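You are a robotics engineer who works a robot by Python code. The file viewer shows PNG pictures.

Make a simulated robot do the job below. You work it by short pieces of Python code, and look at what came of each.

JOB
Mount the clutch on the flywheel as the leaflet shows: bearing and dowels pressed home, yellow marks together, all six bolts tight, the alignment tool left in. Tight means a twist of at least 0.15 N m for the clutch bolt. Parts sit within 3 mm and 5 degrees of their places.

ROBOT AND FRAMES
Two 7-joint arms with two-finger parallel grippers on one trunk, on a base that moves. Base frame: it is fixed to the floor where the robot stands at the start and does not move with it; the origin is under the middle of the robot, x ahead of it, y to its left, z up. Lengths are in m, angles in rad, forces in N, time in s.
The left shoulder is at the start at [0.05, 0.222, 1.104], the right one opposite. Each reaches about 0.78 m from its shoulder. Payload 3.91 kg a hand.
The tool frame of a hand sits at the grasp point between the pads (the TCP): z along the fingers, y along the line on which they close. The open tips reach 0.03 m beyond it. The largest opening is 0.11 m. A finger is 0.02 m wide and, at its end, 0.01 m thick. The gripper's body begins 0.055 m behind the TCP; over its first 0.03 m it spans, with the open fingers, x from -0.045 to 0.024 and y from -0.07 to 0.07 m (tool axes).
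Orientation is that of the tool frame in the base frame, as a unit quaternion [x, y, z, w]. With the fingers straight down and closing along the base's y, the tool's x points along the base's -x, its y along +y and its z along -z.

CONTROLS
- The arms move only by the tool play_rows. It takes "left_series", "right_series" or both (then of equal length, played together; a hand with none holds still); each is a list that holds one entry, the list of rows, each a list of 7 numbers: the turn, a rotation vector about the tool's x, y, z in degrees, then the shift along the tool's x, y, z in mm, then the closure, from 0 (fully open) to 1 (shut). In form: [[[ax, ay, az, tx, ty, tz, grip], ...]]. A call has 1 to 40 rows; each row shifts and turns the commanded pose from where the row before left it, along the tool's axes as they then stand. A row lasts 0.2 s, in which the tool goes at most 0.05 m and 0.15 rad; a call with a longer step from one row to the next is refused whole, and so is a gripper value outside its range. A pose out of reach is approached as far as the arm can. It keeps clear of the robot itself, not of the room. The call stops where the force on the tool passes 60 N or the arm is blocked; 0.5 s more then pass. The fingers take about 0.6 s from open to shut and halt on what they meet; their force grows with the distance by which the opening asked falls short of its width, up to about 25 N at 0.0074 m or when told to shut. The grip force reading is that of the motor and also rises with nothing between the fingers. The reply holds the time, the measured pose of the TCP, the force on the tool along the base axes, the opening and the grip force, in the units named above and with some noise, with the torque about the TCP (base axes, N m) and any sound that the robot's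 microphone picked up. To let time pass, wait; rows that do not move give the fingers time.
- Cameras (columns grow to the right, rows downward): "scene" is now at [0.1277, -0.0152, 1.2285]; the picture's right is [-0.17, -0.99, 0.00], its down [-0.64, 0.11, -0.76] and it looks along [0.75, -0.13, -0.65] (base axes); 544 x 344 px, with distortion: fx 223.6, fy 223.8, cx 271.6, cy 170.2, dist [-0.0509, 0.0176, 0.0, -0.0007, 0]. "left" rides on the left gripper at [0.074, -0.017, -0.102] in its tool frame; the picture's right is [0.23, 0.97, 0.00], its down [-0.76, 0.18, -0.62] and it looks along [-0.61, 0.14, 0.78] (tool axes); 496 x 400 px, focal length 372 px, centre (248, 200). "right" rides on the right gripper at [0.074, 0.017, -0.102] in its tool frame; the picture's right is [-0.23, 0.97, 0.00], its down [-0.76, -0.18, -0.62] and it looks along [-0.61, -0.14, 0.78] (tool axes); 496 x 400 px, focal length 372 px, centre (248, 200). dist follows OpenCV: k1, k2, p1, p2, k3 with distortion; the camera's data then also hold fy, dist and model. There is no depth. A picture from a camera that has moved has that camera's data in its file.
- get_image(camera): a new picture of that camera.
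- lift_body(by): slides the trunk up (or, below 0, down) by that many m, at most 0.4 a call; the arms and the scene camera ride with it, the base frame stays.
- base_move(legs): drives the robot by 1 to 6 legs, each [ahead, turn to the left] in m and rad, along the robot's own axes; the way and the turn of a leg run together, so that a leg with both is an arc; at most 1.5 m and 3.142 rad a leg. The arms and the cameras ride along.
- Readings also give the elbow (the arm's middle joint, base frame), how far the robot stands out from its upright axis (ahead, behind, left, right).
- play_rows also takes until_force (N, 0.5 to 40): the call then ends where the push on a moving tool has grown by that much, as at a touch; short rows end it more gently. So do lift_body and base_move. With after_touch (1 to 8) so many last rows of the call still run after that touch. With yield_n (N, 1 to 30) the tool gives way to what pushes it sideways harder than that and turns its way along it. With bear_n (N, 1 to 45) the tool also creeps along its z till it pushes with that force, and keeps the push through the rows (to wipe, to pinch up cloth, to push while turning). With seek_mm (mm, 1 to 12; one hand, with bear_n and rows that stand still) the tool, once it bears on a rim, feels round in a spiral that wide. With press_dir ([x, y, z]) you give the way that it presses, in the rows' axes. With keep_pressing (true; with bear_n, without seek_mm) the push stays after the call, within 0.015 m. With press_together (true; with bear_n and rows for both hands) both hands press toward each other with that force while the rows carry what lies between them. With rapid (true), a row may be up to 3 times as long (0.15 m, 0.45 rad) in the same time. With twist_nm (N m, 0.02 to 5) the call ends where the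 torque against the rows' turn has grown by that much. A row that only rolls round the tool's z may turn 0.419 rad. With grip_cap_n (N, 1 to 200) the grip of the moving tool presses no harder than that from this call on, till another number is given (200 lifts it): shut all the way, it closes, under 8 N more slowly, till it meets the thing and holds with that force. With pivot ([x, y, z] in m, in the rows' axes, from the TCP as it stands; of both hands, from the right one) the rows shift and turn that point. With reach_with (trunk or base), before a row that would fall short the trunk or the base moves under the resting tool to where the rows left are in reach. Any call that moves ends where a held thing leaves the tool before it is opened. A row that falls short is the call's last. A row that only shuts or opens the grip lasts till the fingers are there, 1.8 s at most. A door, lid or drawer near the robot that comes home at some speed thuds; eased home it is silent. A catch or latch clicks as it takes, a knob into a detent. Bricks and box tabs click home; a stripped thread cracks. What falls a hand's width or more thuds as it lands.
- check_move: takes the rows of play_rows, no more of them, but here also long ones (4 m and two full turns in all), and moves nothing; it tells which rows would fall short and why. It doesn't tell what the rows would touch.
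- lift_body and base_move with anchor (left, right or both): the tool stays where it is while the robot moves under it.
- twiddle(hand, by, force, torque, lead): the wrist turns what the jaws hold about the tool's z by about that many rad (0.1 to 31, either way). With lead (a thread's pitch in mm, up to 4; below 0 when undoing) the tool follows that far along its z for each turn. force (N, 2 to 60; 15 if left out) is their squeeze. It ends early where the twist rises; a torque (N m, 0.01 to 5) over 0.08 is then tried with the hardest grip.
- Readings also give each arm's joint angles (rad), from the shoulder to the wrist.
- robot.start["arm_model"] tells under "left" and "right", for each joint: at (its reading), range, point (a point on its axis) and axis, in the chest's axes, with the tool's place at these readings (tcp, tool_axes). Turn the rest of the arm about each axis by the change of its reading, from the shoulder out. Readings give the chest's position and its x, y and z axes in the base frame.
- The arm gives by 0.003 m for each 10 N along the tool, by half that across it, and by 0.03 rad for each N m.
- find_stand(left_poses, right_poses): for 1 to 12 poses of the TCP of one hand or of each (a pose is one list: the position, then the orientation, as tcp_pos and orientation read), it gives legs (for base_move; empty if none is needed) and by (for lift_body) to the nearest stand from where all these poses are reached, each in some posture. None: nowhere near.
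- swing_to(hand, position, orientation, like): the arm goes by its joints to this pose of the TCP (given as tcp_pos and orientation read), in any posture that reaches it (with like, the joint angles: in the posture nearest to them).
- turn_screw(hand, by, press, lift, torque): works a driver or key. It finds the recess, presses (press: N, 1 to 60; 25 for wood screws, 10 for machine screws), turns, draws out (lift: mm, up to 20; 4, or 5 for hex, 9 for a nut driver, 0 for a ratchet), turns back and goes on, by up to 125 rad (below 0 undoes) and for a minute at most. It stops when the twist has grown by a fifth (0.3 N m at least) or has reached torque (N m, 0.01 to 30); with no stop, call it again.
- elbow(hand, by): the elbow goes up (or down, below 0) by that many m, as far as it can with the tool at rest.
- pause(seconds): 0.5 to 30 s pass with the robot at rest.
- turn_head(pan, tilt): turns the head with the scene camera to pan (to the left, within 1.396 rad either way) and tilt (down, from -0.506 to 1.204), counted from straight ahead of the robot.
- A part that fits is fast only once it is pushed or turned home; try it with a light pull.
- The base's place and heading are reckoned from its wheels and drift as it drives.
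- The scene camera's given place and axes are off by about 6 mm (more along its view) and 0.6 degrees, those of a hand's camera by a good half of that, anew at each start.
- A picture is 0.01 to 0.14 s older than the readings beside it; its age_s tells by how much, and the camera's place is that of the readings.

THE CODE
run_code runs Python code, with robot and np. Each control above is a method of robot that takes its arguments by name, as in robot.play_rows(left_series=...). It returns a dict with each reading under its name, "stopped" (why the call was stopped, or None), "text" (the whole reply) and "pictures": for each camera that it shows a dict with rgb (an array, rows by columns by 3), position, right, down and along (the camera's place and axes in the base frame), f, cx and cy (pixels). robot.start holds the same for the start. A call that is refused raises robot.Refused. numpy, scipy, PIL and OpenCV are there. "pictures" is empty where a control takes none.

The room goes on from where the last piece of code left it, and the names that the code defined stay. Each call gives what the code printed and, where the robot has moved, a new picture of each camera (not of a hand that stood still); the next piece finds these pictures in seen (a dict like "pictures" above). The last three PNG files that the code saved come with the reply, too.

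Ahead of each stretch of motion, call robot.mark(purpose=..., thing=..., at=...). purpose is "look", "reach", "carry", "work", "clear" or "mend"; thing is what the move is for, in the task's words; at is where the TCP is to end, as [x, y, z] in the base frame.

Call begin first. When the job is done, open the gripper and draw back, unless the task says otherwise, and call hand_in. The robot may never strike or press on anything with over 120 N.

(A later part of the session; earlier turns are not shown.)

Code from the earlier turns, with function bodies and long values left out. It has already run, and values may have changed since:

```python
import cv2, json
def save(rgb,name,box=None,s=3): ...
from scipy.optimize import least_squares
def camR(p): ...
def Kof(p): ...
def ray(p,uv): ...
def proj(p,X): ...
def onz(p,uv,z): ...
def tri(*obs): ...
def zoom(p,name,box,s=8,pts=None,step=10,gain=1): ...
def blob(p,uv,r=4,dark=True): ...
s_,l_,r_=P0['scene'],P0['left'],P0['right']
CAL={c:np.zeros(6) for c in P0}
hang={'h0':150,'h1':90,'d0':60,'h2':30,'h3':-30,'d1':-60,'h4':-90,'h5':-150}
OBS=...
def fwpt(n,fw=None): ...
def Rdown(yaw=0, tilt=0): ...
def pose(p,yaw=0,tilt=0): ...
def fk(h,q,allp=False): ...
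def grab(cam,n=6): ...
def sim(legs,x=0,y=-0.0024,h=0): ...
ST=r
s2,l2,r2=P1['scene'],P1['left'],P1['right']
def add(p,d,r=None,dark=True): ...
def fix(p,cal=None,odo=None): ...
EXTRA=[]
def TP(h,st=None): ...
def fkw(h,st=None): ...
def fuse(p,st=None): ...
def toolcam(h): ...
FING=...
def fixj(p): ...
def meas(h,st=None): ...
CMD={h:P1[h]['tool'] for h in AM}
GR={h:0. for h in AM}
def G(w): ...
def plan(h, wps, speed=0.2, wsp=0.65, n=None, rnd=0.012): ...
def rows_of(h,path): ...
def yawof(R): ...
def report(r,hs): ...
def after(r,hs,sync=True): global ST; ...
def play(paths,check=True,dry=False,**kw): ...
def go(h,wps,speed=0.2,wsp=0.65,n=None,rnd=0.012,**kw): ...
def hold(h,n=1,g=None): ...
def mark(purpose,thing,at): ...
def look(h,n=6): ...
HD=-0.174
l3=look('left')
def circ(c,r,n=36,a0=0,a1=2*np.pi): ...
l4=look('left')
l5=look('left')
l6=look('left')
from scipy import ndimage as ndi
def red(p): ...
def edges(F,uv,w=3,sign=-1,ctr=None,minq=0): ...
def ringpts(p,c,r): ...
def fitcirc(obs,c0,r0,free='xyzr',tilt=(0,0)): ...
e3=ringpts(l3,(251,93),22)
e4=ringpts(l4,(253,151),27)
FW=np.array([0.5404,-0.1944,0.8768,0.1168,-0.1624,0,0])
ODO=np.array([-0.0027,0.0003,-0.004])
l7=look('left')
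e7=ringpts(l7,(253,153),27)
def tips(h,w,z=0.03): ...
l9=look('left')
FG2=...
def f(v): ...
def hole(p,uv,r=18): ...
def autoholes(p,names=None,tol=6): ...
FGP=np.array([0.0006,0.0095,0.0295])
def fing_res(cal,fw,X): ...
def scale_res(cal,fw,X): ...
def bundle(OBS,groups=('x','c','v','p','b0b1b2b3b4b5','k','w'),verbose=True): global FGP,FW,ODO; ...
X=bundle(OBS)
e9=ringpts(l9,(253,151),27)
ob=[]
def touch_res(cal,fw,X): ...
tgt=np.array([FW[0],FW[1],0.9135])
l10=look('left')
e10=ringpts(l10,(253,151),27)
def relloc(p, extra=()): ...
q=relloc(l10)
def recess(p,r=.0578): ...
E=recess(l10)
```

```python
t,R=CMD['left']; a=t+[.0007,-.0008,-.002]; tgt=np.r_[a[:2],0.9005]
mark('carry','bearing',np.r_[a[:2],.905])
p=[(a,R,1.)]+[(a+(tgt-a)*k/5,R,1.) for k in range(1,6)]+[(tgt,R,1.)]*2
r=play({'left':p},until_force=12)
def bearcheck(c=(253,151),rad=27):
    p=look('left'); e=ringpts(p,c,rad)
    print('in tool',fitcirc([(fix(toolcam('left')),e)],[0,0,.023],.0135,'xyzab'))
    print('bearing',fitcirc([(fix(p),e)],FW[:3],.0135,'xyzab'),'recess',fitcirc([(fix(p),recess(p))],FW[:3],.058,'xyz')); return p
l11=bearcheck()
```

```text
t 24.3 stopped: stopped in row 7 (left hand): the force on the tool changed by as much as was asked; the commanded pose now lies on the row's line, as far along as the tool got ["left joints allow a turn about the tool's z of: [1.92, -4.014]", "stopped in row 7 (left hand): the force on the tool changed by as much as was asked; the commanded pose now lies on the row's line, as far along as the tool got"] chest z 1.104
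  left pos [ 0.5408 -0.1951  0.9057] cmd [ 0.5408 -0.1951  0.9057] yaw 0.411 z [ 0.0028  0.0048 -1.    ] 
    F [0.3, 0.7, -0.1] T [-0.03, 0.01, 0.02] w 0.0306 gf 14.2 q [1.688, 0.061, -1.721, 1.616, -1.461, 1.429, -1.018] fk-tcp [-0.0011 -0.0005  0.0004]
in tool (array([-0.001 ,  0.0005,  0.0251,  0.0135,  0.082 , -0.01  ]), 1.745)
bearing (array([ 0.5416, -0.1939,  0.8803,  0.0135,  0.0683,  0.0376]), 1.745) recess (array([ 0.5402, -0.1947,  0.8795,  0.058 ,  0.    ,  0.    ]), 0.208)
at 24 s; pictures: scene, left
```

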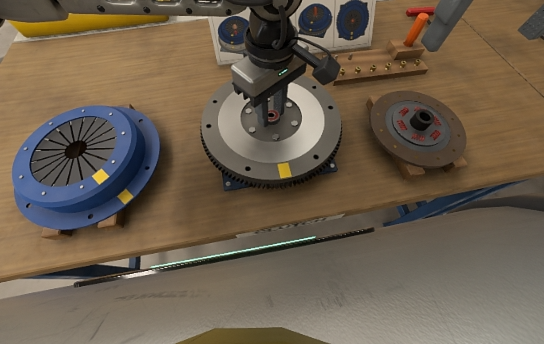

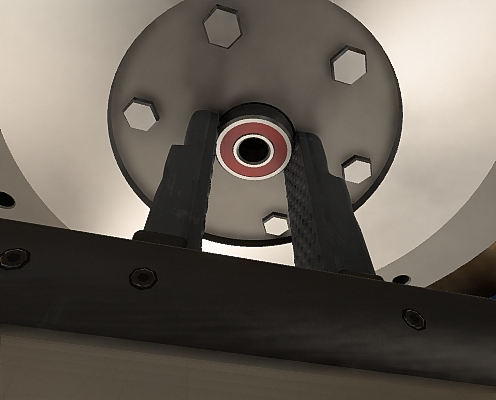

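```python
def red(p):
    a=np.asarray(p['rgb'],float); return (a[...,0]-a[...,1])/(a[...,0]+a[...,1]+40)
def ringpts(p,c,r):
    F=red(p); m=F>0.17; lab,n=ndi.label(m); sz=ndi.sum(m,lab,range(1,n+1)); l=1+int(np.argmax(sz))
    cs,_=cv2.findContours((lab==l).astype(np.uint8),cv2.RETR_EXTERNAL,cv2.CHAIN_APPROX_NONE)
    return edges(F,cv2.convexHull(cs[0])[:,0].astype(float),2.5)
l11=bearcheck()
t,R=CMD['left']; c=np.array([0.5403,-0.1950,0.9055])
mark('work','bearing',c+[0,0,.005])
r=play({'left':[(t,R,G(.038)),(t,R,G(.038)),(c+[0,0,.010],R,G(.038)),(c+[0,0,.012],R,G(.030)),(c+[0,0,.011],R,G(.013)),(c+[0,0,.009],R,G(.013))]},grip_cap_n=200)
p=[(c+[0,0,.009-.004*k],R,G(.013)) for k in range(1,8)]; p+=[p[-1]]*2
r=play({'left':p},until_force=40)
l12=look('left'); print(fitcirc([(fix(l12),recess(l12))],FW[:3],.058,'xyz'))
```

```text
in tool (array([0.0001, 0.0001, 0.0231, 0.0135, 0.0933, 0.0104]), 0.033)
bearing (array([ 0.5407, -0.1948,  0.8823,  0.0135,  0.0868,  0.0233]), 0.033) recess (array([ 0.5402, -0.1947,  0.8795,  0.058 ,  0.    ,  0.    ]), 0.208)
t 26.5 stopped: None ["left joints allow a turn about the tool's z of: [1.92, -4.538]"] chest z 1.1041
  left pos [ 0.5406 -0.1952  0.914 ] cmd [ 0.5403 -0.195   0.9145] yaw 0.411 z [ 0.002   0.0047 -1.    ] 
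    F [0.3, 0.0, 0.0] T [0.0, -0.01, -0.02] w 0.0133 gf 0.0 q [1.7, 0.063, -1.707, 1.616, -1.447, 1.443, -1.021] fk-tcp [-0.0008 -0.0004  0.0005]
t 28.4 stopped: stopped in row 7 (left hand): the force on the tool changed by as much as was asked; the commanded pose now lies on the row's line, as far along as the tool got ["left joints allow a turn about the tool's z of: [1.92, -4.538]", "stopped in row 7 (left hand): the force on the tool changed by as much as was asked; the commanded pose now lies on the row's line, as far along as the tool got"] chest z 1.1037
  left pos [ 0.5417 -0.1957  0.9112] cmd [ 0.5417 -0.1957  0.9112] yaw 0.412 z [ 0.0037  0.0018 -1.    ] 
    F [1.0, 0.2, 4.1] T [-0.05, -0.02, -0.02] w 0.0136 gf 0.5 q [1.693, 0.063, -1.709, 1.611, -1.456, 1.44, -1.023] fk-tcp [ 0.0004 -0.      0.0001]
(array([ 0.5401, -0.1948,  0.8792,  0.058 ,  0.    ,  0.    ]), 0.113)
at 28 s; pictures: scene, left
```

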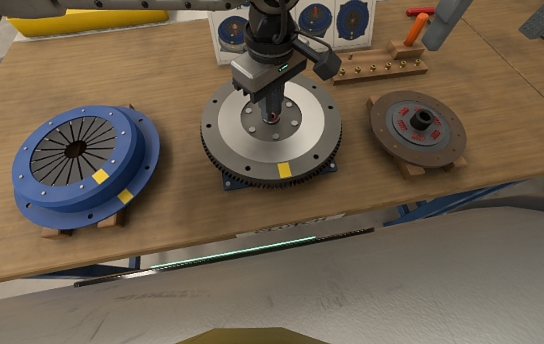

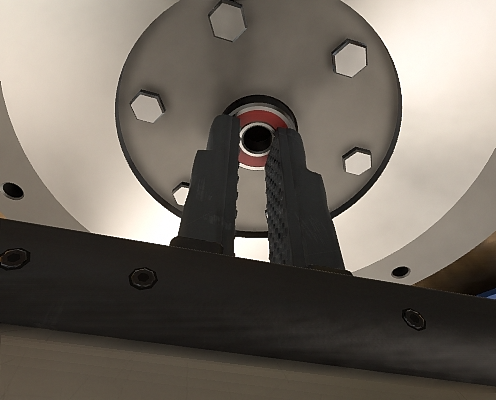

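```python
q=fix(l12); c0=np.array([0.5401,-0.1948,0.8812])
E=edges(red(l12),proj(q,circ(c0,.0135,120)),4,-1,minq=.06); print(len(E),fitcirc([(q,E)],c0,.0135,'xyzab'),fitcirc([(q,E)],c0,.0135,'xyz'),fitcirc([(q,E)],c0,.0135,'zab'))
zoom(l12,'a.png',(205,85,315,185),10,np.r_[proj(q,circ(c0,.0135)),proj(q,circ(c0-[0,0,.006],.0172))],gain=1.6)
q=fixj(l6); c=np.array([FW[0],FW[1],.879]); x,_=fitcirc([(q,recess(l6))],FW[:3],.058,'xyz'); c=x[:3]; print(c)
zoom(l6,'b.png',(220,0,330,100),10,proj(q,np.r_[circ(c-[0,0,.004],.0172),circ(c-[0,0,.008],.0162),circ(c-[0,0,.008],.009)]),gain=1.6)
```

```text
53 (array([ 0.5405, -0.1945,  0.8795,  0.0135,  0.007 ,  0.0058]), 0.146) (array([ 0.5407, -0.1943,  0.8789,  0.0135,  0.    ,  0.    ]), 0.145) (array([ 0.5401, -0.1948,  0.8804,  0.0135,  0.0204,  0.0062]), 0.148)
[ 0.5398 -0.1948  0.8786]
at 28 s; pictures: a.png, b.png
```

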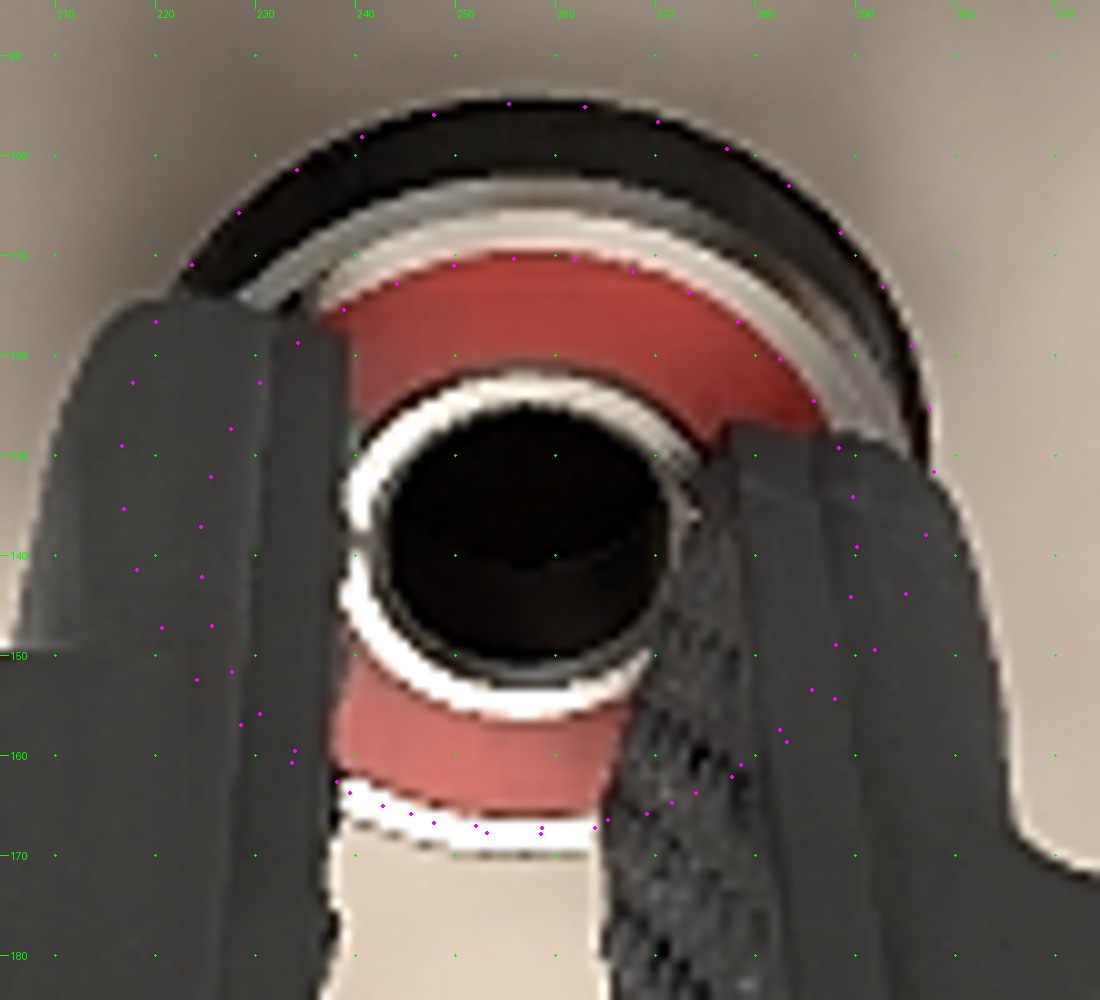

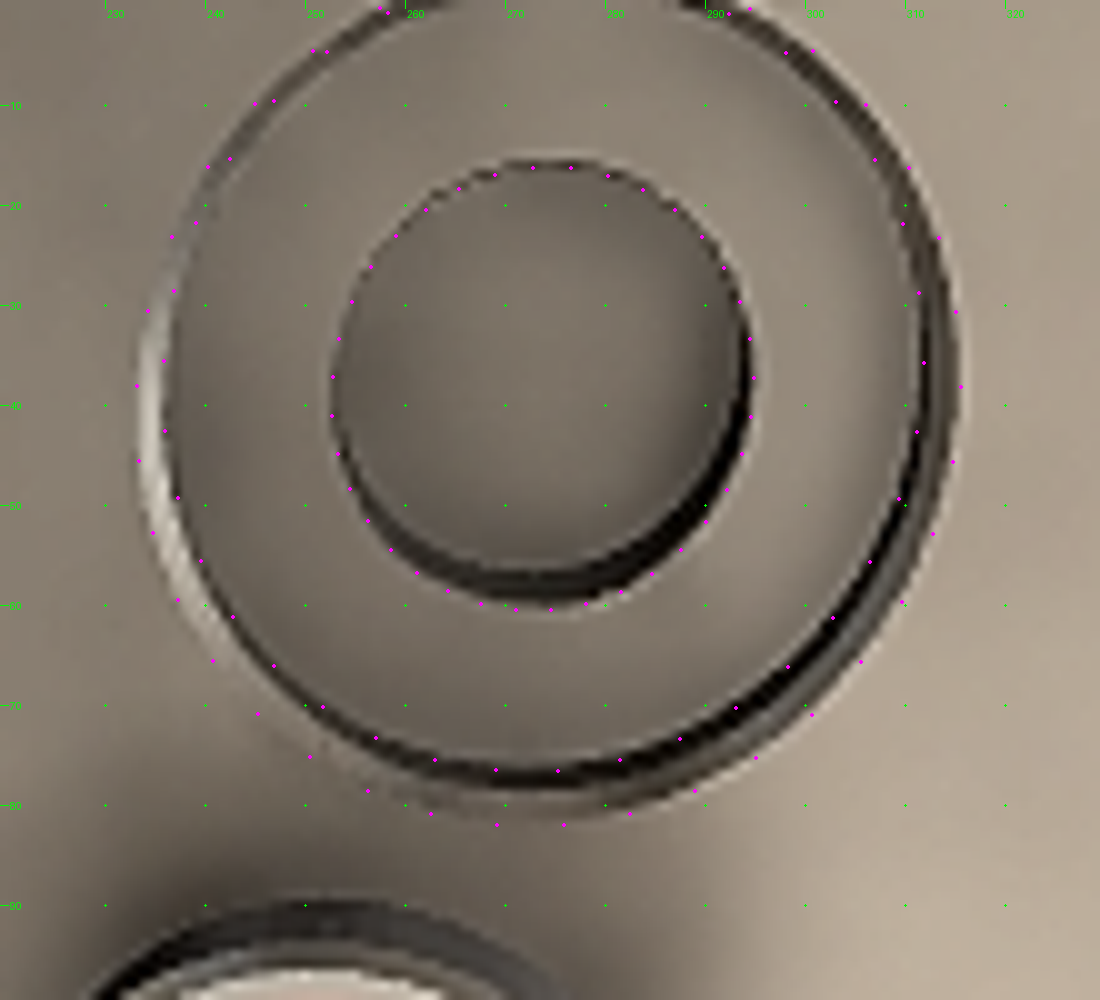

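```python
R=Rdown(0.41); c=np.array([0.5402,-0.1949,0.9062])
mark('work','bearing',c)
r=play({'left':[(c+[0,0,.007],R,G(.0136)),(c+[0,0,.008],R,G(.038)),(c+[0,0,.007],R,G(.038)),(c+[0,0,.002],R,G(.038)),(c,R,G(.038)),(c,R,1),(c,R,1),(c,R,1),(c,R,1)]},grip_cap_n=10)
r=play({'left':[(c+[0,0,.0017],R,1)]*5})
l13=bearcheck()
```

```text
t 31.2 stopped: None ['left_mean force: [2.5, -1.17, -0.19]', 'right_mean force: [0.03, 0.1, 0.14]', "left joints allow a turn about the tool's z of: [1.92, -4.014]"] chest z 1.1038
  left pos [ 0.5383 -0.194   0.9053] cmd [ 0.5402 -0.1949  0.9062] yaw 0.413 z [ 0.0008  0.0008 -1.    ] 
    F [2.1, -1.1, -0.1] T [-0.06, -0.06, -0.01] w 0.0306 gf 9.6 q [1.682, 0.065, -1.717, 1.625, -1.466, 1.428, -1.011] fk-tcp [-0.0011 -0.0014 -0.0013]
t 32.3 stopped: None ['left_mean force: [0.33, -0.38, -0.72]', 'right_mean force: [0.04, 0.16, 0.37]', "left joints allow a turn about the tool's z of: [1.92, -4.014]"] chest z 1.1038
  left pos [ 0.539  -0.1942  0.9056] cmd [ 0.5402 -0.1949  0.9079] yaw 0.414 z [-0.0007  0.0033 -1.    ] 
    F [0.2, 0.0, -0.9] T [-0.03, -0.03, -0.01] w 0.0306 gf 8.9 q [1.684, 0.065, -1.716, 1.621, -1.463, 1.431, -1.014] fk-tcp [-0.0004 -0.0005  0.0005]
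in tool (array([-0.0008,  0.0002,  0.0254,  0.0135,  0.004 ,  0.0022]), 0.041)
bearing (array([ 0.5395, -0.1941,  0.8801,  0.0135,  0.0057, -0.0037]), 0.041) recess (array([ 0.5396, -0.1946,  0.8788,  0.058 ,  0.    ,  0.    ]), 0.168)
at 32 s; pictures: scene, left
```

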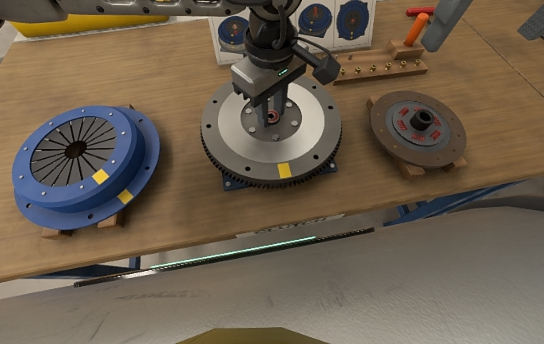

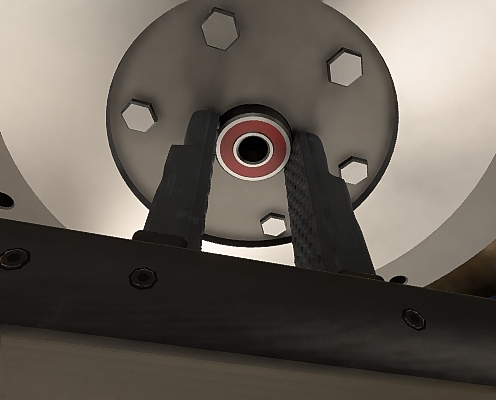

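```python
def force(h,r=None):
    r=r or ST
    for l in r['text'].split('\n'):
        if l.startswith(h+'_mean force'): return np.array(json.loads(l.split(':')[1]))
    return np.array(r[h+'_ft_force'])
def cmd_est(h,r=None):
    t,R=meas(h,r); f=R.inv().apply(force(h,r)); return t-R.apply(f*[.00015,.00015,.0003])
def play(paths,check=True,dry=False,**kw):
    global ST
    a={h+'_series':[rows_of(h,p)] for h,p in paths.items()}
    if check:
        c=robot.check_move(**a)['text']
        if dry or not c.startswith('every row is in reach'):
            print('CHECK',len(list(paths.values())[0]),c)
            if dry: return
            raise RuntimeError('reach')
    r=robot.play_rows(**a,**kw); ST=r
    for h,p in paths.items():
        GR[h]=p[-1][2]
        if r['stopped'] and "row's line" in r['stopped'] and 'after_touch' not in kw:
            e=cmd_est(h,r); P=[CMD[h][0]]+[x[0] for x in p]; best=None
            for i in range(len(p)):
                d=P[i+1]-P[i]; s=np.clip((e-P[i])@d/(d@d+1e-12),0,1); x=P[i]+s*d
                if best is None or np.linalg.norm(x-e)<best[0]: best=(np.linalg.norm(x-e),x,p[i][1])
            CMD[h]=best[1:]
        elif r['stopped'] or any(k in kw for k in('bear_n','yield_n')): CMD[h]=(cmd_est(h,r),meas(h,r)[1])
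        else:
            e=cmd_est(h,r)-p[-1][0]; CMD[h]=(p[-1][0]+(e if np.linalg.norm(e)>.003 else 0),p[-1][1])
    report(r,list(paths)); return r
CMD['left']=(np.array([0.5388,-0.1942,0.9060]),R)
r=play({'left':[(CMD['left'][0]+[0,0,.0015],R,1)]*4})
l13=bearcheck()
```

```text
t 33.2 stopped: None ['left_mean force: [2.28, -0.85, -1.23]', 'right_mean force: [-0.13, -0.1, -0.22]', "left joints allow a turn about the tool's z of: [1.92, -4.014]"] chest z 1.1038
  left pos [ 0.5389 -0.1939  0.9072] cmd [ 0.5388 -0.1942  0.9075] yaw 0.413 z [ 0.0019  0.0035 -1.    ] 
    F [3.1, -0.5, -0.4] T [-0.07, -0.06, -0.04] w 0.0306 gf 9.2 q [1.688, 0.066, -1.714, 1.627, -1.463, 1.433, -1.011] fk-tcp [-0.0015 -0.0007  0.0006]
in tool (array([-0.0007,  0.0001,  0.0252,  0.0135,  0.0049,  0.0008]), 0.036)
bearing (array([ 0.5397, -0.1933,  0.8817,  0.0135,  0.0035, -0.0016]), 0.036) recess (array([ 0.54  , -0.1937,  0.8786,  0.058 ,  0.    ,  0.    ]), 0.146)
at 33 s; pictures: scene
```

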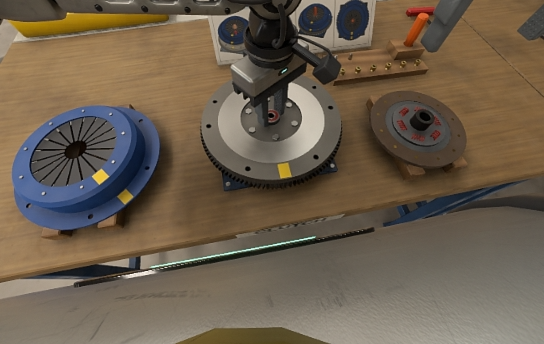

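```python
gray=lambda p: np.asarray(p['rgb'],float).mean(2)
q=fixj(l7); x,e=fitcirc([(q,recess(l7))],FW[:3],.058,'xyz'); c=x[:3]; print(c,e)
zoom(l7,'a.png',(280,35,395,135),11,proj(q,np.r_[circ(c-[0,0,.005],.0172),circ(c-[0,0,.009],.0162),circ(c-[0,0,.009],.009),circ(c-[0,0,.015],.009)]),gain=1.3)
x,e=fitcirc([(q,e7)],FW[:3],.0135,'xyzab'); n=np.array([x[4],x[5],1]); n/=np.linalg.norm(n); print(x)
q=fix(toolcam('left')); x,e=fitcirc([(q,e7)],[0,0,.023],.0135,'xyz'); b=x[:3]
zoom(l7,'b.png',(205,90,305,190),11,proj(q,np.r_[circ(b,.015),circ(b+[0,0,.001],.016,20,-1.5,1.5),circ(b+[0,0,.009],.016,20,-1.5,1.5)]),gain=1.6)
```

```text
[ 0.5397 -0.1946  0.8788] 0.497
[ 0.5742 -0.2065  0.8857  0.0135 -0.1684 -0.0657]
at 33 s; pictures: a.png, b.png
```

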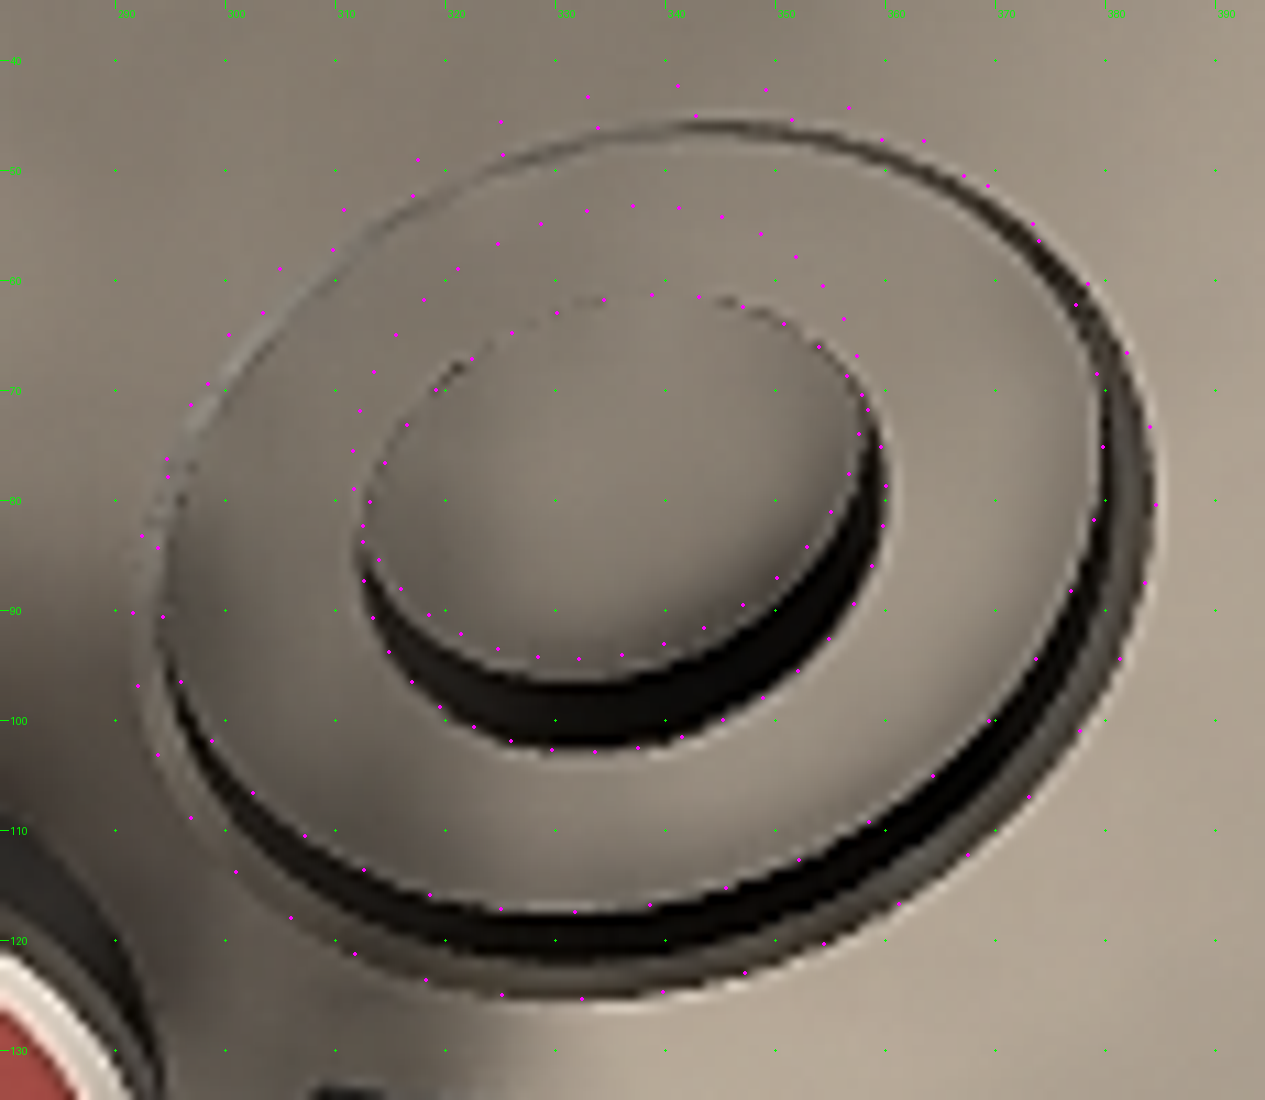

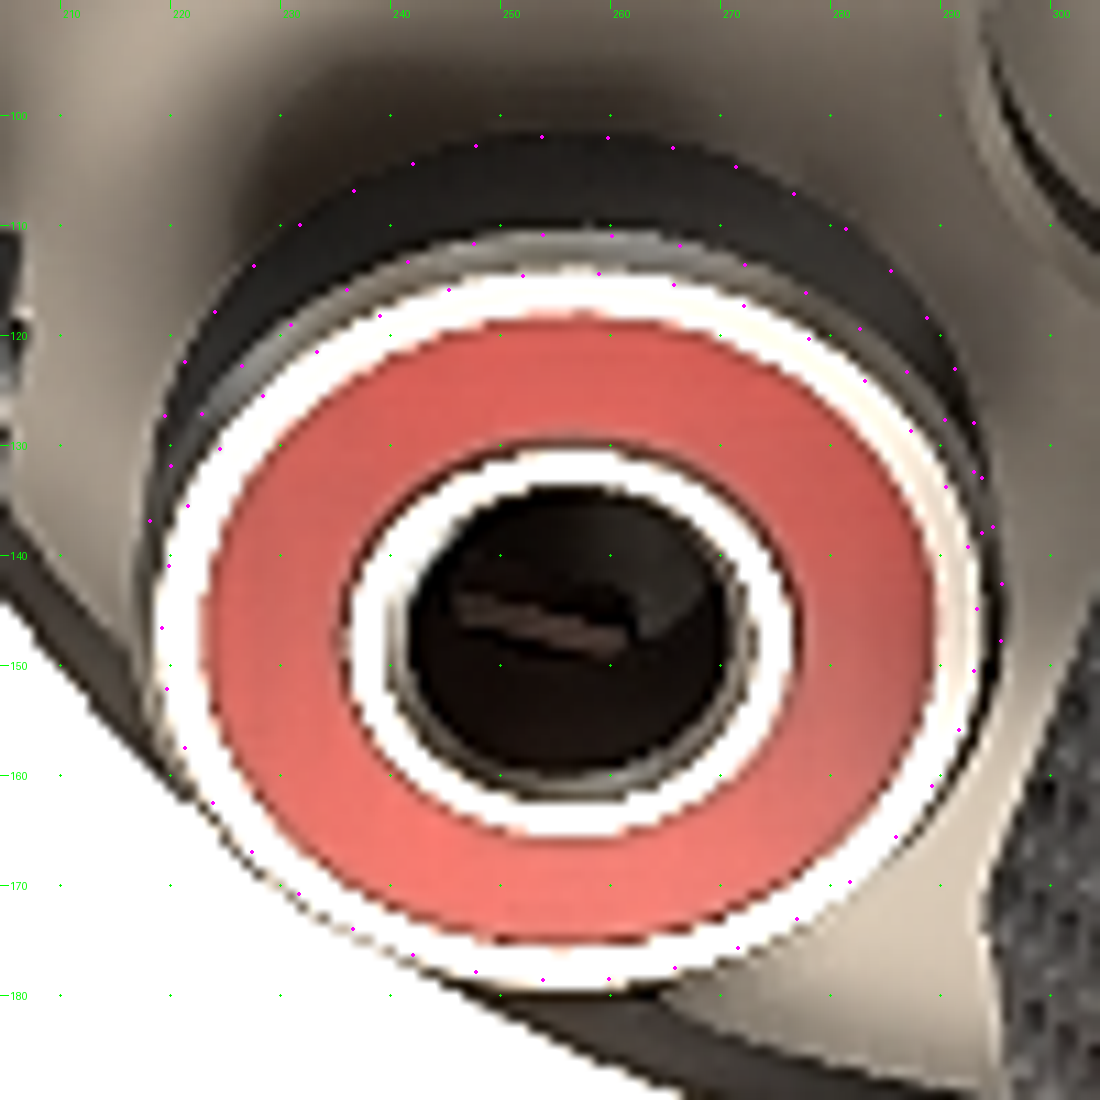

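```python
R=CMD['left'][1]; t=CMD['left'][0]; c=np.array([0.5395,-0.1944,0.9055])
mark('mend','bearing',c)
r=play({'left':[(t+[0,0,.005],R,1),(t+[0,0,.012],R,1),(c+[0,0,.014],R,1),(c+[0,0,.010],R,1),(c+[0,0,.006],R,1)]},grip_cap_n=16)
l14=bearcheck()
p=[(c+[0,0,.006-.0012*k],R,1) for k in range(1,9)]; p+=[p[-1]]*2
r=play({'left':p},until_force=3)
l14=bearcheck()
```

```text
t 34.5 stopped: None ["left joints allow a turn about the tool's z of: [1.92, -4.538]"] chest z 1.1038
  left pos [ 0.5391 -0.1947  0.9118] cmd [ 0.5395 -0.1944  0.9115] yaw 0.415 z [ 0.0012  0.0022 -1.    ] 
    F [0.2, 0.6, -0.1] T [0.0, 0.02, 0.0] w 0.0302 gf 14.2 q [1.693, 0.068, -1.705, 1.623, -1.456, 1.44, -1.014] fk-tcp [0.0001 0.0003 0.0007]
in tool (array([-0.0008,  0.0002,  0.0254,  0.0135,  0.002 ,  0.0007]), 0.042)
bearing (array([ 0.54  , -0.1938,  0.8862,  0.0135,  0.0013, -0.0013]), 0.042) recess (array([ 0.5397, -0.1948,  0.8788,  0.058 ,  0.    ,  0.    ]), 0.187)
t 36.6 stopped: stopped in row 8 (left hand): the force on the tool changed by as much as was asked; the commanded pose now lies on the row's line, as far along as the tool got ["left joints allow a turn about the tool's z of: [1.92, -4.014]", "stopped in row 8 (left hand): the force on the tool changed by as much as was asked; the commanded pose now lies on the row's line, as far along as the tool got"] chest z 1.1038
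  left pos [ 0.5397 -0.1944  0.9052] cmd [ 0.5395 -0.1944  0.9049] yaw 0.414 z [ 0.0011  0.0025 -1.    ] 
    F [-0.3, -0.6, 1.2] T [0.03, -0.03, -0.01] w 0.0302 gf 14.5 q [1.681, 0.066, -1.716, 1.623, -1.468, 1.429, -1.012] fk-tcp [-0.0017 -0.0002 -0.0007]
in tool (array([-0.0007,  0.0002,  0.0253,  0.0135,  0.0059, -0.0001]), 0.04)
bearing (array([ 0.5402, -0.1936,  0.8796,  0.0135,  0.0042,  0.0012]), 0.04) recess (array([ 0.5397, -0.1942,  0.879 ,  0.058 ,  0.    ,  0.    ]), 0.157)
at 37 s; pictures: scene
```

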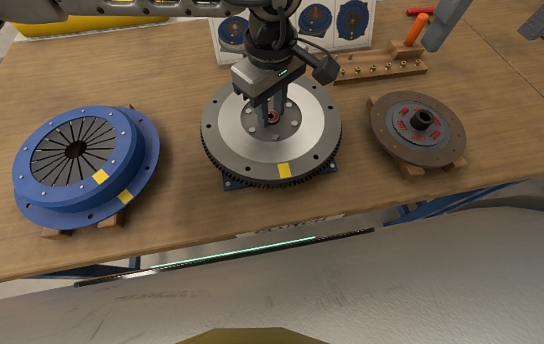

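```python
t=CMD['left'][0].copy()
mark('work','bearing',t)
p=[(t-[0,0,.003*k],R,1) for k in range(1,5)]; p+=[p[-1]]*3
r=play({'left':p},grip_cap_n=200)
l14=bearcheck()
p=[(t-[0,0,.006],R,1),(t+[0,0,.0],R,1)]+[(t+[0,0,.0012],R,1)]*4
r=play({'left':p})
l15=bearcheck()
```

```text
t 38.1 stopped: None ['left_mean force: [1.48, 2.65, 23.99]', 'right_mean force: [-0.08, 0.27, -0.17]', "left joints allow a turn about the tool's z of: [1.92, -4.014]"] chest z 1.1043
  left pos [ 0.5401 -0.1937  0.9054] cmd [ 0.5398 -0.1941  0.8982] yaw 0.413 z [ 0.0032  0.0022 -1.    ] 
    F [1.8, 2.3, 23.0] T [0.23, 0.16, -0.01] w 0.0302 gf 24.2 q [1.679, 0.065, -1.716, 1.62, -1.47, 1.431, -1.014] fk-tcp [-0.0009  0.0009 -0.0002]
in tool (array([-0.0009,  0.0002,  0.0254,  0.0135,  0.0033,  0.0007]), 0.035)
bearing (array([ 0.5407, -0.1931,  0.8796,  0.0135,  0.0002, -0.0003]), 0.035) recess (array([ 0.5401, -0.1937,  0.8792,  0.058 ,  0.    ,  0.    ]), 0.089)
t 39.4 stopped: None ['left_mean force: [1.71, -0.25, 7.93]', 'right_mean force: [0.17, 0.04, 0.12]', "left joints allow a turn about the tool's z of: [1.92, -4.014]"] chest z 1.1035
  left pos [ 0.5401 -0.1942  0.9051] cmd [ 0.5399 -0.1941  0.9027] yaw 0.413 z [ 0.0035  0.0025 -1.    ] 
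    F [1.5, -0.5, 7.7] T [0.06, 0.04, -0.03] w 0.0302 gf 24.6 q [1.681, 0.066, -1.716, 1.623, -1.47, 1.431, -1.012] fk-tcp [-0.0007  0.0001 -0.0008]
in tool (array([-0.0008,  0.0002,  0.0253,  0.0135,  0.0054, -0.0008]), 0.033)
bearing (array([ 0.5407, -0.1934,  0.8794,  0.0135,  0.0013,  0.0018]), 0.033) recess (array([ 0.5402, -0.194 ,  0.879 ,  0.058 ,  0.    ,  0.    ]), 0.109)
at 39 s; pictures: scene
```

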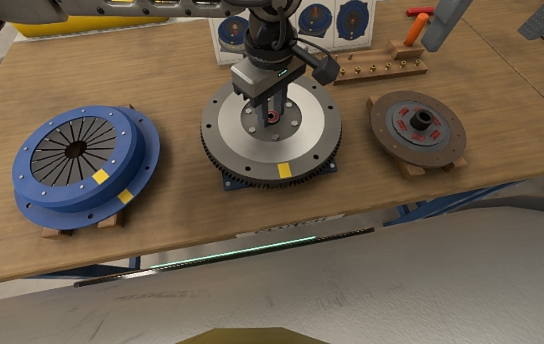

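```python
def cmd_est(h,r=None):
    t,R=meas(h,r); f=R.inv().apply(force(h,r)); return t-R.apply(f*[.00025,.00025,.0005])
CMD['left']=(np.array([0.5395,-0.1944,0.9009]),R)
p=[(np.array([0.5395,-0.1944,0.905]),R,1)]+[(np.array([0.5395,-0.1944,0.9067]),R,1)]*4
r=play({'left':p})
l15=bearcheck()
```

```text
t 40.5 stopped: None ['left_mean force: [-0.11, -0.09, -0.43]', 'right_mean force: [0.06, -0.52, -0.12]', "left joints allow a turn about the tool's z of: [1.92, -4.014]"] chest z 1.1035
  left pos [ 0.5393 -0.1942  0.9063] cmd [ 0.5395 -0.1944  0.9067] yaw 0.412 z [ 0.0017  0.0035 -1.    ] 
    F [0.3, -0.3, -0.4] T [-0.01, -0.05, 0.01] w 0.0302 gf 24.3 q [1.684, 0.066, -1.712, 1.625, -1.466, 1.435, -1.012] fk-tcp [-0.0004 -0.0002  0.0007]
in tool (array([-0.0008,  0.0002,  0.0254,  0.0135,  0.0068,  0.0006]), 0.038)
bearing (array([ 0.5399, -0.1936,  0.8813,  0.0135,  0.0056, -0.0002]), 0.038) recess (array([ 0.5398, -0.1942,  0.8787,  0.058 ,  0.    ,  0.    ]), 0.333)
at 41 s; pictures: scene
```

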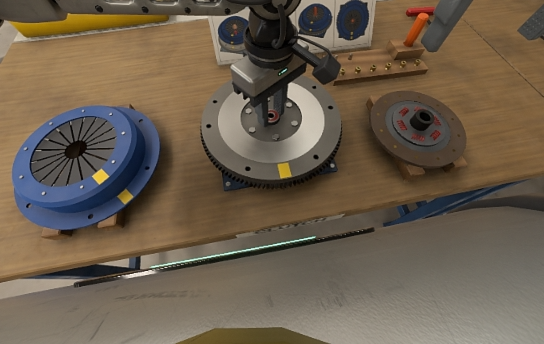

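```python
c=np.array([0.5395,-0.1944,0.9055])
mark('mend','bearing',c)
r=play({'left':[(c+[0,0,.007],R,1),(c+[0,0,.016],R,1),(c+[0,0,.018],R,1),(c+[0,0,.011],R,1),(c+[0,0,.005],R,1),(c+[0,0,.002],R,1),(c,R,1),(c,R,1),(c,R,G(.038)),(c+[0,0,.002],R,G(.038)),(c+[0,0,.011],R,G(.038))]})
def seat(p=None):
    p=p or look('left'); q=fix(p); x,e=fitcirc([(q,recess(p))],FW[:3],.058,'xyz'); c0=x[:3]+[0,0,.0012]
    for _ in range(2):
        E=edges(red(p),proj(q,circ(c0,.0135,120)),4,-1,minq=.06); y,e2=fitcirc([(q,E)],c0,.0135,'zr'); c0[2]=y[2]
    print('recess',x[:3],'bearing above face mm %.2f r %.2f'%((y[2]-x[2])*1e3,y[3]*1e3),e2,len(E),fitcirc([(q,E)],c0,.0135,'xyrab')); return p
l16=seat(); seat(l12); seat(l14)
mark('work','bearing',c+[0,0,.0055])
p=[(c+[0,0,.011],R,G(.013)),(c+[0,0,.009],R,G(.013))]+[(c+[0,0,.009-.002*k],R,G(.013)) for k in range(1,6)]
r=play({'left':p},until_force=4)
l17=seat()
```

```text
t 43.3 stopped: None ["left joints allow a turn about the tool's z of: [1.92, -4.538]"] chest z 1.1035
  left pos [ 0.5395 -0.1945  0.9164] cmd [ 0.5395 -0.1944  0.9165] yaw 0.413 z [ 0.0013  0.0023 -1.    ] 
    F [-0.4, -0.1, -1.3] T [-0.02, 0.02, 0.01] w 0.0383 gf 0.2 q [1.696, 0.068, -1.695, 1.625, -1.452, 1.452, -1.012] fk-tcp [-0.0013  0.0003 -0.0011]
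recess [ 0.5399 -0.1944  0.8791] bearing above face mm 1.47 r 13.29 0.286 120 (array([ 0.5396, -0.1941,  0.8805,  0.0133,  0.0041,  0.0053]), 0.066)
recess [ 0.5401 -0.1948  0.8792] bearing above face mm 1.03 r 13.37 0.138 54 (array([ 0.5401, -0.1948,  0.8802,  0.0134,  0.0019,  0.0004]), 0.137)
recess [ 0.5401 -0.1937  0.8792] bearing above face mm 1.76 r 13.28 0.152 120 (array([ 0.54  , -0.1936,  0.881 ,  0.0133, -0.0008,  0.0038]), 0.064)
t 45.3 stopped: stopped in row 6 (left hand): the force on the tool changed by as much as was asked; the commanded pose now lies on the row's line, as far along as the tool got ["left joints allow a turn about the tool's z of: [1.92, -4.538]", "stopped in row 6 (left hand): the force on the tool changed by as much as was asked; the commanded pose now lies on the row's line, as far along as the tool got"] chest z 1.1034
  left pos [ 0.539  -0.1947  0.9102] cmd [ 0.5395 -0.1944  0.9096] yaw 0.412 z [ 0.0025  0.0019 -1.    ] 
    F [0.0, 0.5, 1.3] T [-0.01, 0.01, 0.0] w 0.0128 gf 0.0 q [1.688, 0.066, -1.703, 1.625, -1.463, 1.443, -1.012] fk-tcp [-0.0002 -0.0003  0.0008]
recess [ 0.54   -0.1944  0.8788] bearing above face mm 1.22 r 13.31 0.324 47 (array([ 0.5397, -0.1941,  0.88  ,  0.0131, -0.0333, -0.0131]), 0.309)
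at 45 s; pictures: scene, left
```

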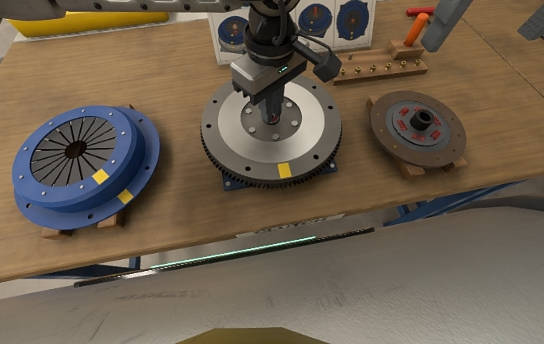

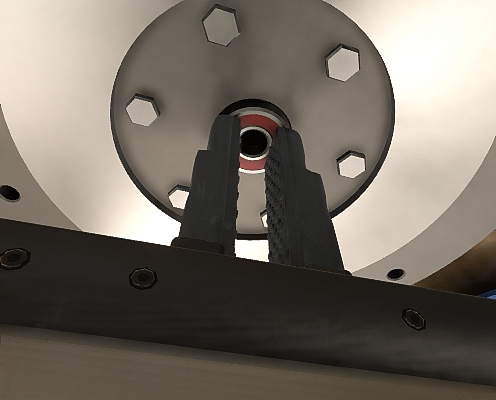

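```python
r=play({'left':hold('left',10)},bear_n=44); print(r['text'])
l18=seat()
```

```text
t 47.4 stopped: None ['left_mean force: [-0.54, 5.51, 35.65]', 'right_mean force: [0.0, 0.07, -0.04]', "left joints allow a turn about the tool's z of: [1.92, -4.014]"] chest z 1.1037
  left pos [ 0.5391 -0.1949  0.9102] cmd [ 0.5393 -0.1962  0.8924] yaw 0.414 z [ 0.004  -0.0004 -1.    ] 
    F [-1.7, 5.9, 44.3] T [0.37, 0.26, 0.0] w 0.0128 gf 0.0 q [1.682, 0.065, -1.702, 1.616, -1.466, 1.443, -1.016] fk-tcp [ 0.0002 -0.0005  0.0009]
clock: 47.4
left_tcp_pos: [0.539, -0.1946, 0.9098]
left_orientation: [-0.205, 0.979, 0.0, 0.002]
left_ft_force: [-1.7, 5.9, 44.3]
left_mean force: [-0.54, 5.51, 35.65]
left_torque: [0.37, 0.26, 0.0]
left_gripper_width: 0.0128
left_grasp_force: 0.0
left_joint angles: [1.682, 0.065, -1.702, 1.616, -1.466, 1.443, -1.016]
left_elbow: [0.5608, 0.0904, 1.1325]
right_tcp_pos: [0.4175, -0.3924, 1.0902]
right_orientation: [0.088, 0.996, 0.0, 0.002]
right_ft_force: [0.1, 0.1, 0.0]
right_mean force: [0.0, 0.07, -0.04]
right_torque: [-0.02, -0.01, -0.02]
right_gripper_width: 0.1101
right_grasp_force: 0.0
right_joint angles: [-0.108, 2.059, 0.597, 2.196, -0.908, 1.625, -2.32]
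right_elbow: [0.1779, -0.5548, 1.2512]
left joints allow a turn about the tool's z of: [1.92, -4.014]
trunk travel left (down, up): [-0.346, 0.136]
robot x, y, heading: [0.1842, -0.0657, -0.17]
stands out: [0.425, 0.293, 0.293, 0.552]
chest position: [0.1788, -0.0674, 1.1037]
chest axes: [[0.9849, -0.173, 0.0029], [0.173, 0.9849, -0.001], [-0.0027, 0.0015, 1.0]]
head pan, tilt: [-0.171, 1.098]
recess [ 0.54   -0.1945  0.8791] bearing above face mm 1.20 r 13.34 0.297 46 (array([ 0.5397, -0.1942,  0.8803,  0.0131, -0.0362, -0.0083]), 0.265)
at 47 s; pictures: scene
```

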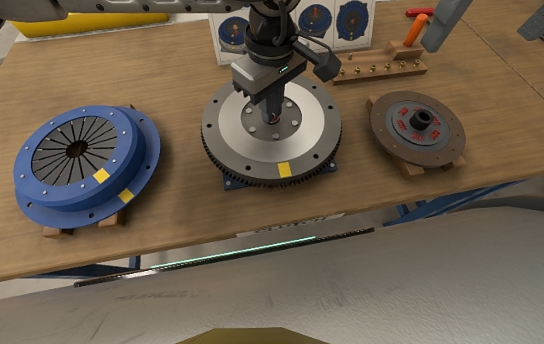

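```python
t=CMD['left'][0]; CMD['left']=(np.array([0.5395,-0.1944,t[2]]),R)
mark('work','bearing',c)
r=play({'left':[(c+[0,0,-.002],R,G(.013)),(c+[0,0,.009],R,G(.013)),(c+[0,0,.012],R,G(.038)),(c+[0,0,.012],R,G(.038))]})
p=look('left'); print(p['raw'],p['tool'][0],CMD['left'][0])
```

```text
t 48.3 stopped: None ["left joints allow a turn about the tool's z of: [1.92, -4.538]"] chest z 1.1035
  left pos [ 0.5395 -0.1951  0.9154] cmd [ 0.5395 -0.1944  0.9175] yaw 0.412 z [ 0.0012  0.0032 -1.    ] 
    F [-0.5, 0.8, -0.2] T [0.01, 0.03, 0.03] w 0.0382 gf 0.1 q [1.693, 0.066, -1.693, 1.62, -1.454, 1.456, -1.016] fk-tcp [0.0013 0.     0.0004]
(array([ 0.54  , -0.1945,  0.9145]), array([ 0.5389, -0.1951,  0.9152]), array([ 0.5402, -0.1951,  0.9156])) [ 0.5397 -0.1949  0.9151] [ 0.5395 -0.1944  0.9175]
at 48 s; pictures: scene, left
```

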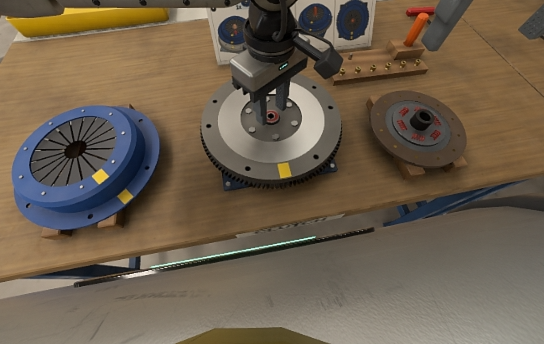

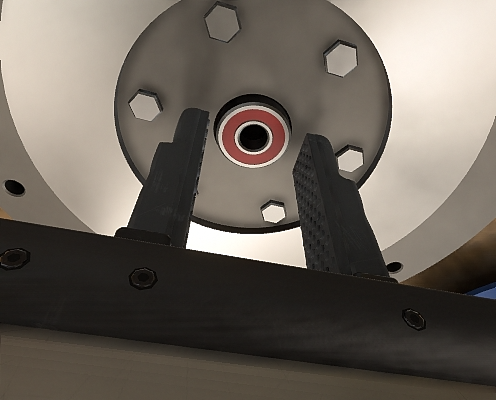

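```python
seat(p); CMD['left']=(p['tool'][0],R)
x,e=fitcirc([(fix(p),recess(p))],FW[:3],.058,'xyz'); c=np.r_[x[:2],0.9062]
mark('work','bearing',c)
r=play({'left':[(c+[0,0,.003],R,G(.038)),(c,R,G(.038))]+[(c,R,1)]*4},grip_cap_n=8)
pa=seat()
r=play({'left':[(c+[0,0,.0013],R,1)]*4})
pb=seat()
```

```text
recess [ 0.5403 -0.1946  0.8788] bearing above face mm 1.49 r 13.30 0.285 120 (array([ 0.54  , -0.1943,  0.8803,  0.0133,  0.0011,  0.0088]), 0.068)
t 50.5 stopped: None ['left_mean force: [-0.26, 0.03, 0.12]', 'right_mean force: [-0.33, 0.21, -0.06]', "left joints allow a turn about the tool's z of: [1.92, -4.014]"] chest z 1.1037
  left pos [ 0.5408 -0.1944  0.9067] cmd [ 0.5403 -0.1946  0.9062] yaw 0.413 z [ 0.0015  0.0025 -1.    ] 
    F [-0.3, 0.2, 0.2] T [-0.01, 0.01, -0.04] w 0.0304 gf 7.0 q [1.677, 0.066, -1.707, 1.621, -1.471, 1.442, -1.014] fk-tcp [-0.0004 -0.0003 -0.0008]
recess [ 0.5405 -0.1949  0.8788] bearing above face mm 1.72 r 13.30 0.315 120 (array([ 0.5403, -0.1946,  0.8805,  0.0133, -0.0026,  0.005 ]), 0.059)
t 51.4 stopped: None ['left_mean force: [0.13, -0.03, 0.05]', 'right_mean force: [-0.02, -0.38, -0.42]', "left joints allow a turn about the tool's z of: [1.92, -4.014]"] chest z 1.1037
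  left pos [ 0.5408 -0.1948  0.9079] cmd [ 0.5403 -0.1946  0.9075] yaw 0.414 z [ 0.002   0.0018 -1.    ] 
    F [-0.8, 0.4, -0.7] T [0.01, 0.01, 0.04] w 0.0304 gf 7.3 q [1.679, 0.068, -1.705, 1.621, -1.47, 1.443, -1.014] fk-tcp [ 0.0013  0.0008 -0.0006]
recess [ 0.5407 -0.1951  0.8789] bearing above face mm 2.69 r 13.31 0.289 120 (array([ 0.5405, -0.1948,  0.8816,  0.0133, -0.0026,  0.0046]), 0.06)
at 51 s; pictures: scene, left
```

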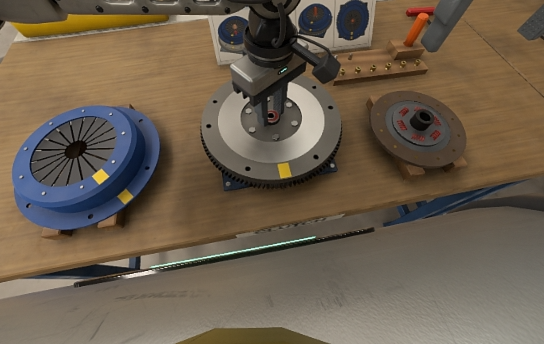

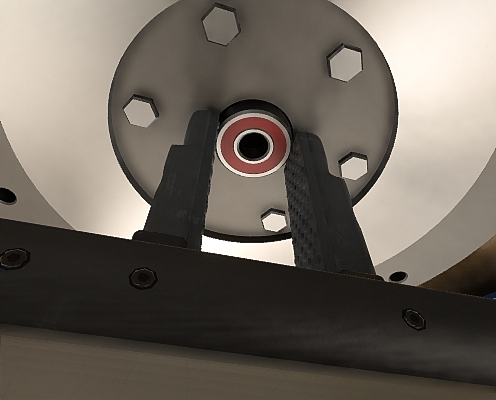

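```python
mark('clear','bearing',[0.56,0.10,1.02])
r=play({'left':[(c-[0,0,.0005],R,1),(c-[0,0,.0005],R,1),(c,R,G(.042)),(c+[0,0,.004],R,G(.042))]},grip_cap_n=200)
print(X['w0'],X['w1'],X['k0'])
tgt=np.r_[X['w0'][:2],0.905]
mark('reach','dowel',tgt)
pl=plan('left',[(c+[0,0.01,.07],None,None),([0.56,0.10,1.02],Rdown(0.2),None)],n=13)
pr=plan('right',[(tgt+[-.03,0,.06],Rdown(HD),G(.026)),(tgt+[0,0,.02],None,None),(tgt,None,None)],n=13)
r=play({'left':pl,'right':pr})
r3=look('right'); l19=look('left')
zoom(r3,'a.png',(130,30,330,170),6,proj(fix(r3),[X['w0'],X['w1'],X['b0'],X['b1']]))
```

```text
t 52.9 stopped: None ["left joints allow a turn about the tool's z of: [1.92, -4.014]"] chest z 1.1037
  left pos [ 0.5408 -0.1943  0.9106] cmd [ 0.5403 -0.1946  0.9102] yaw 0.414 z [ 0.0014  0.0014 -1.    ] 
    F [-0.5, -0.4, 0.2] T [-0.03, -0.02, 0.02] w 0.0421 gf 0.0 q [1.684, 0.068, -1.7, 1.623, -1.464, 1.447, -1.014] fk-tcp [-0.0006 -0.0007  0.0002]
[ 0.6901 -0.4222  0.8495] [ 0.6838 -0.4618  0.8494] [ 0.6249 -0.3861  0.8346]
CHECK 13 right hand would fall short: row 12, 13 (row 12: joint 1, 2 at its end (1 is at the shoulder); short by 0.024 m and 0.0 rad; another posture of the arm reaches the last pose; with reach_with the robot looks for a place from which the rows are in reach)
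Traceback (most recent call last):
  File "code43", line 9, in <module>
    r=play({'left':pl,'right':pr})
  File "code34", line 17, in play
    raise RuntimeError('reach')
RuntimeError: reach
at 53 s; pictures: scene, left
```

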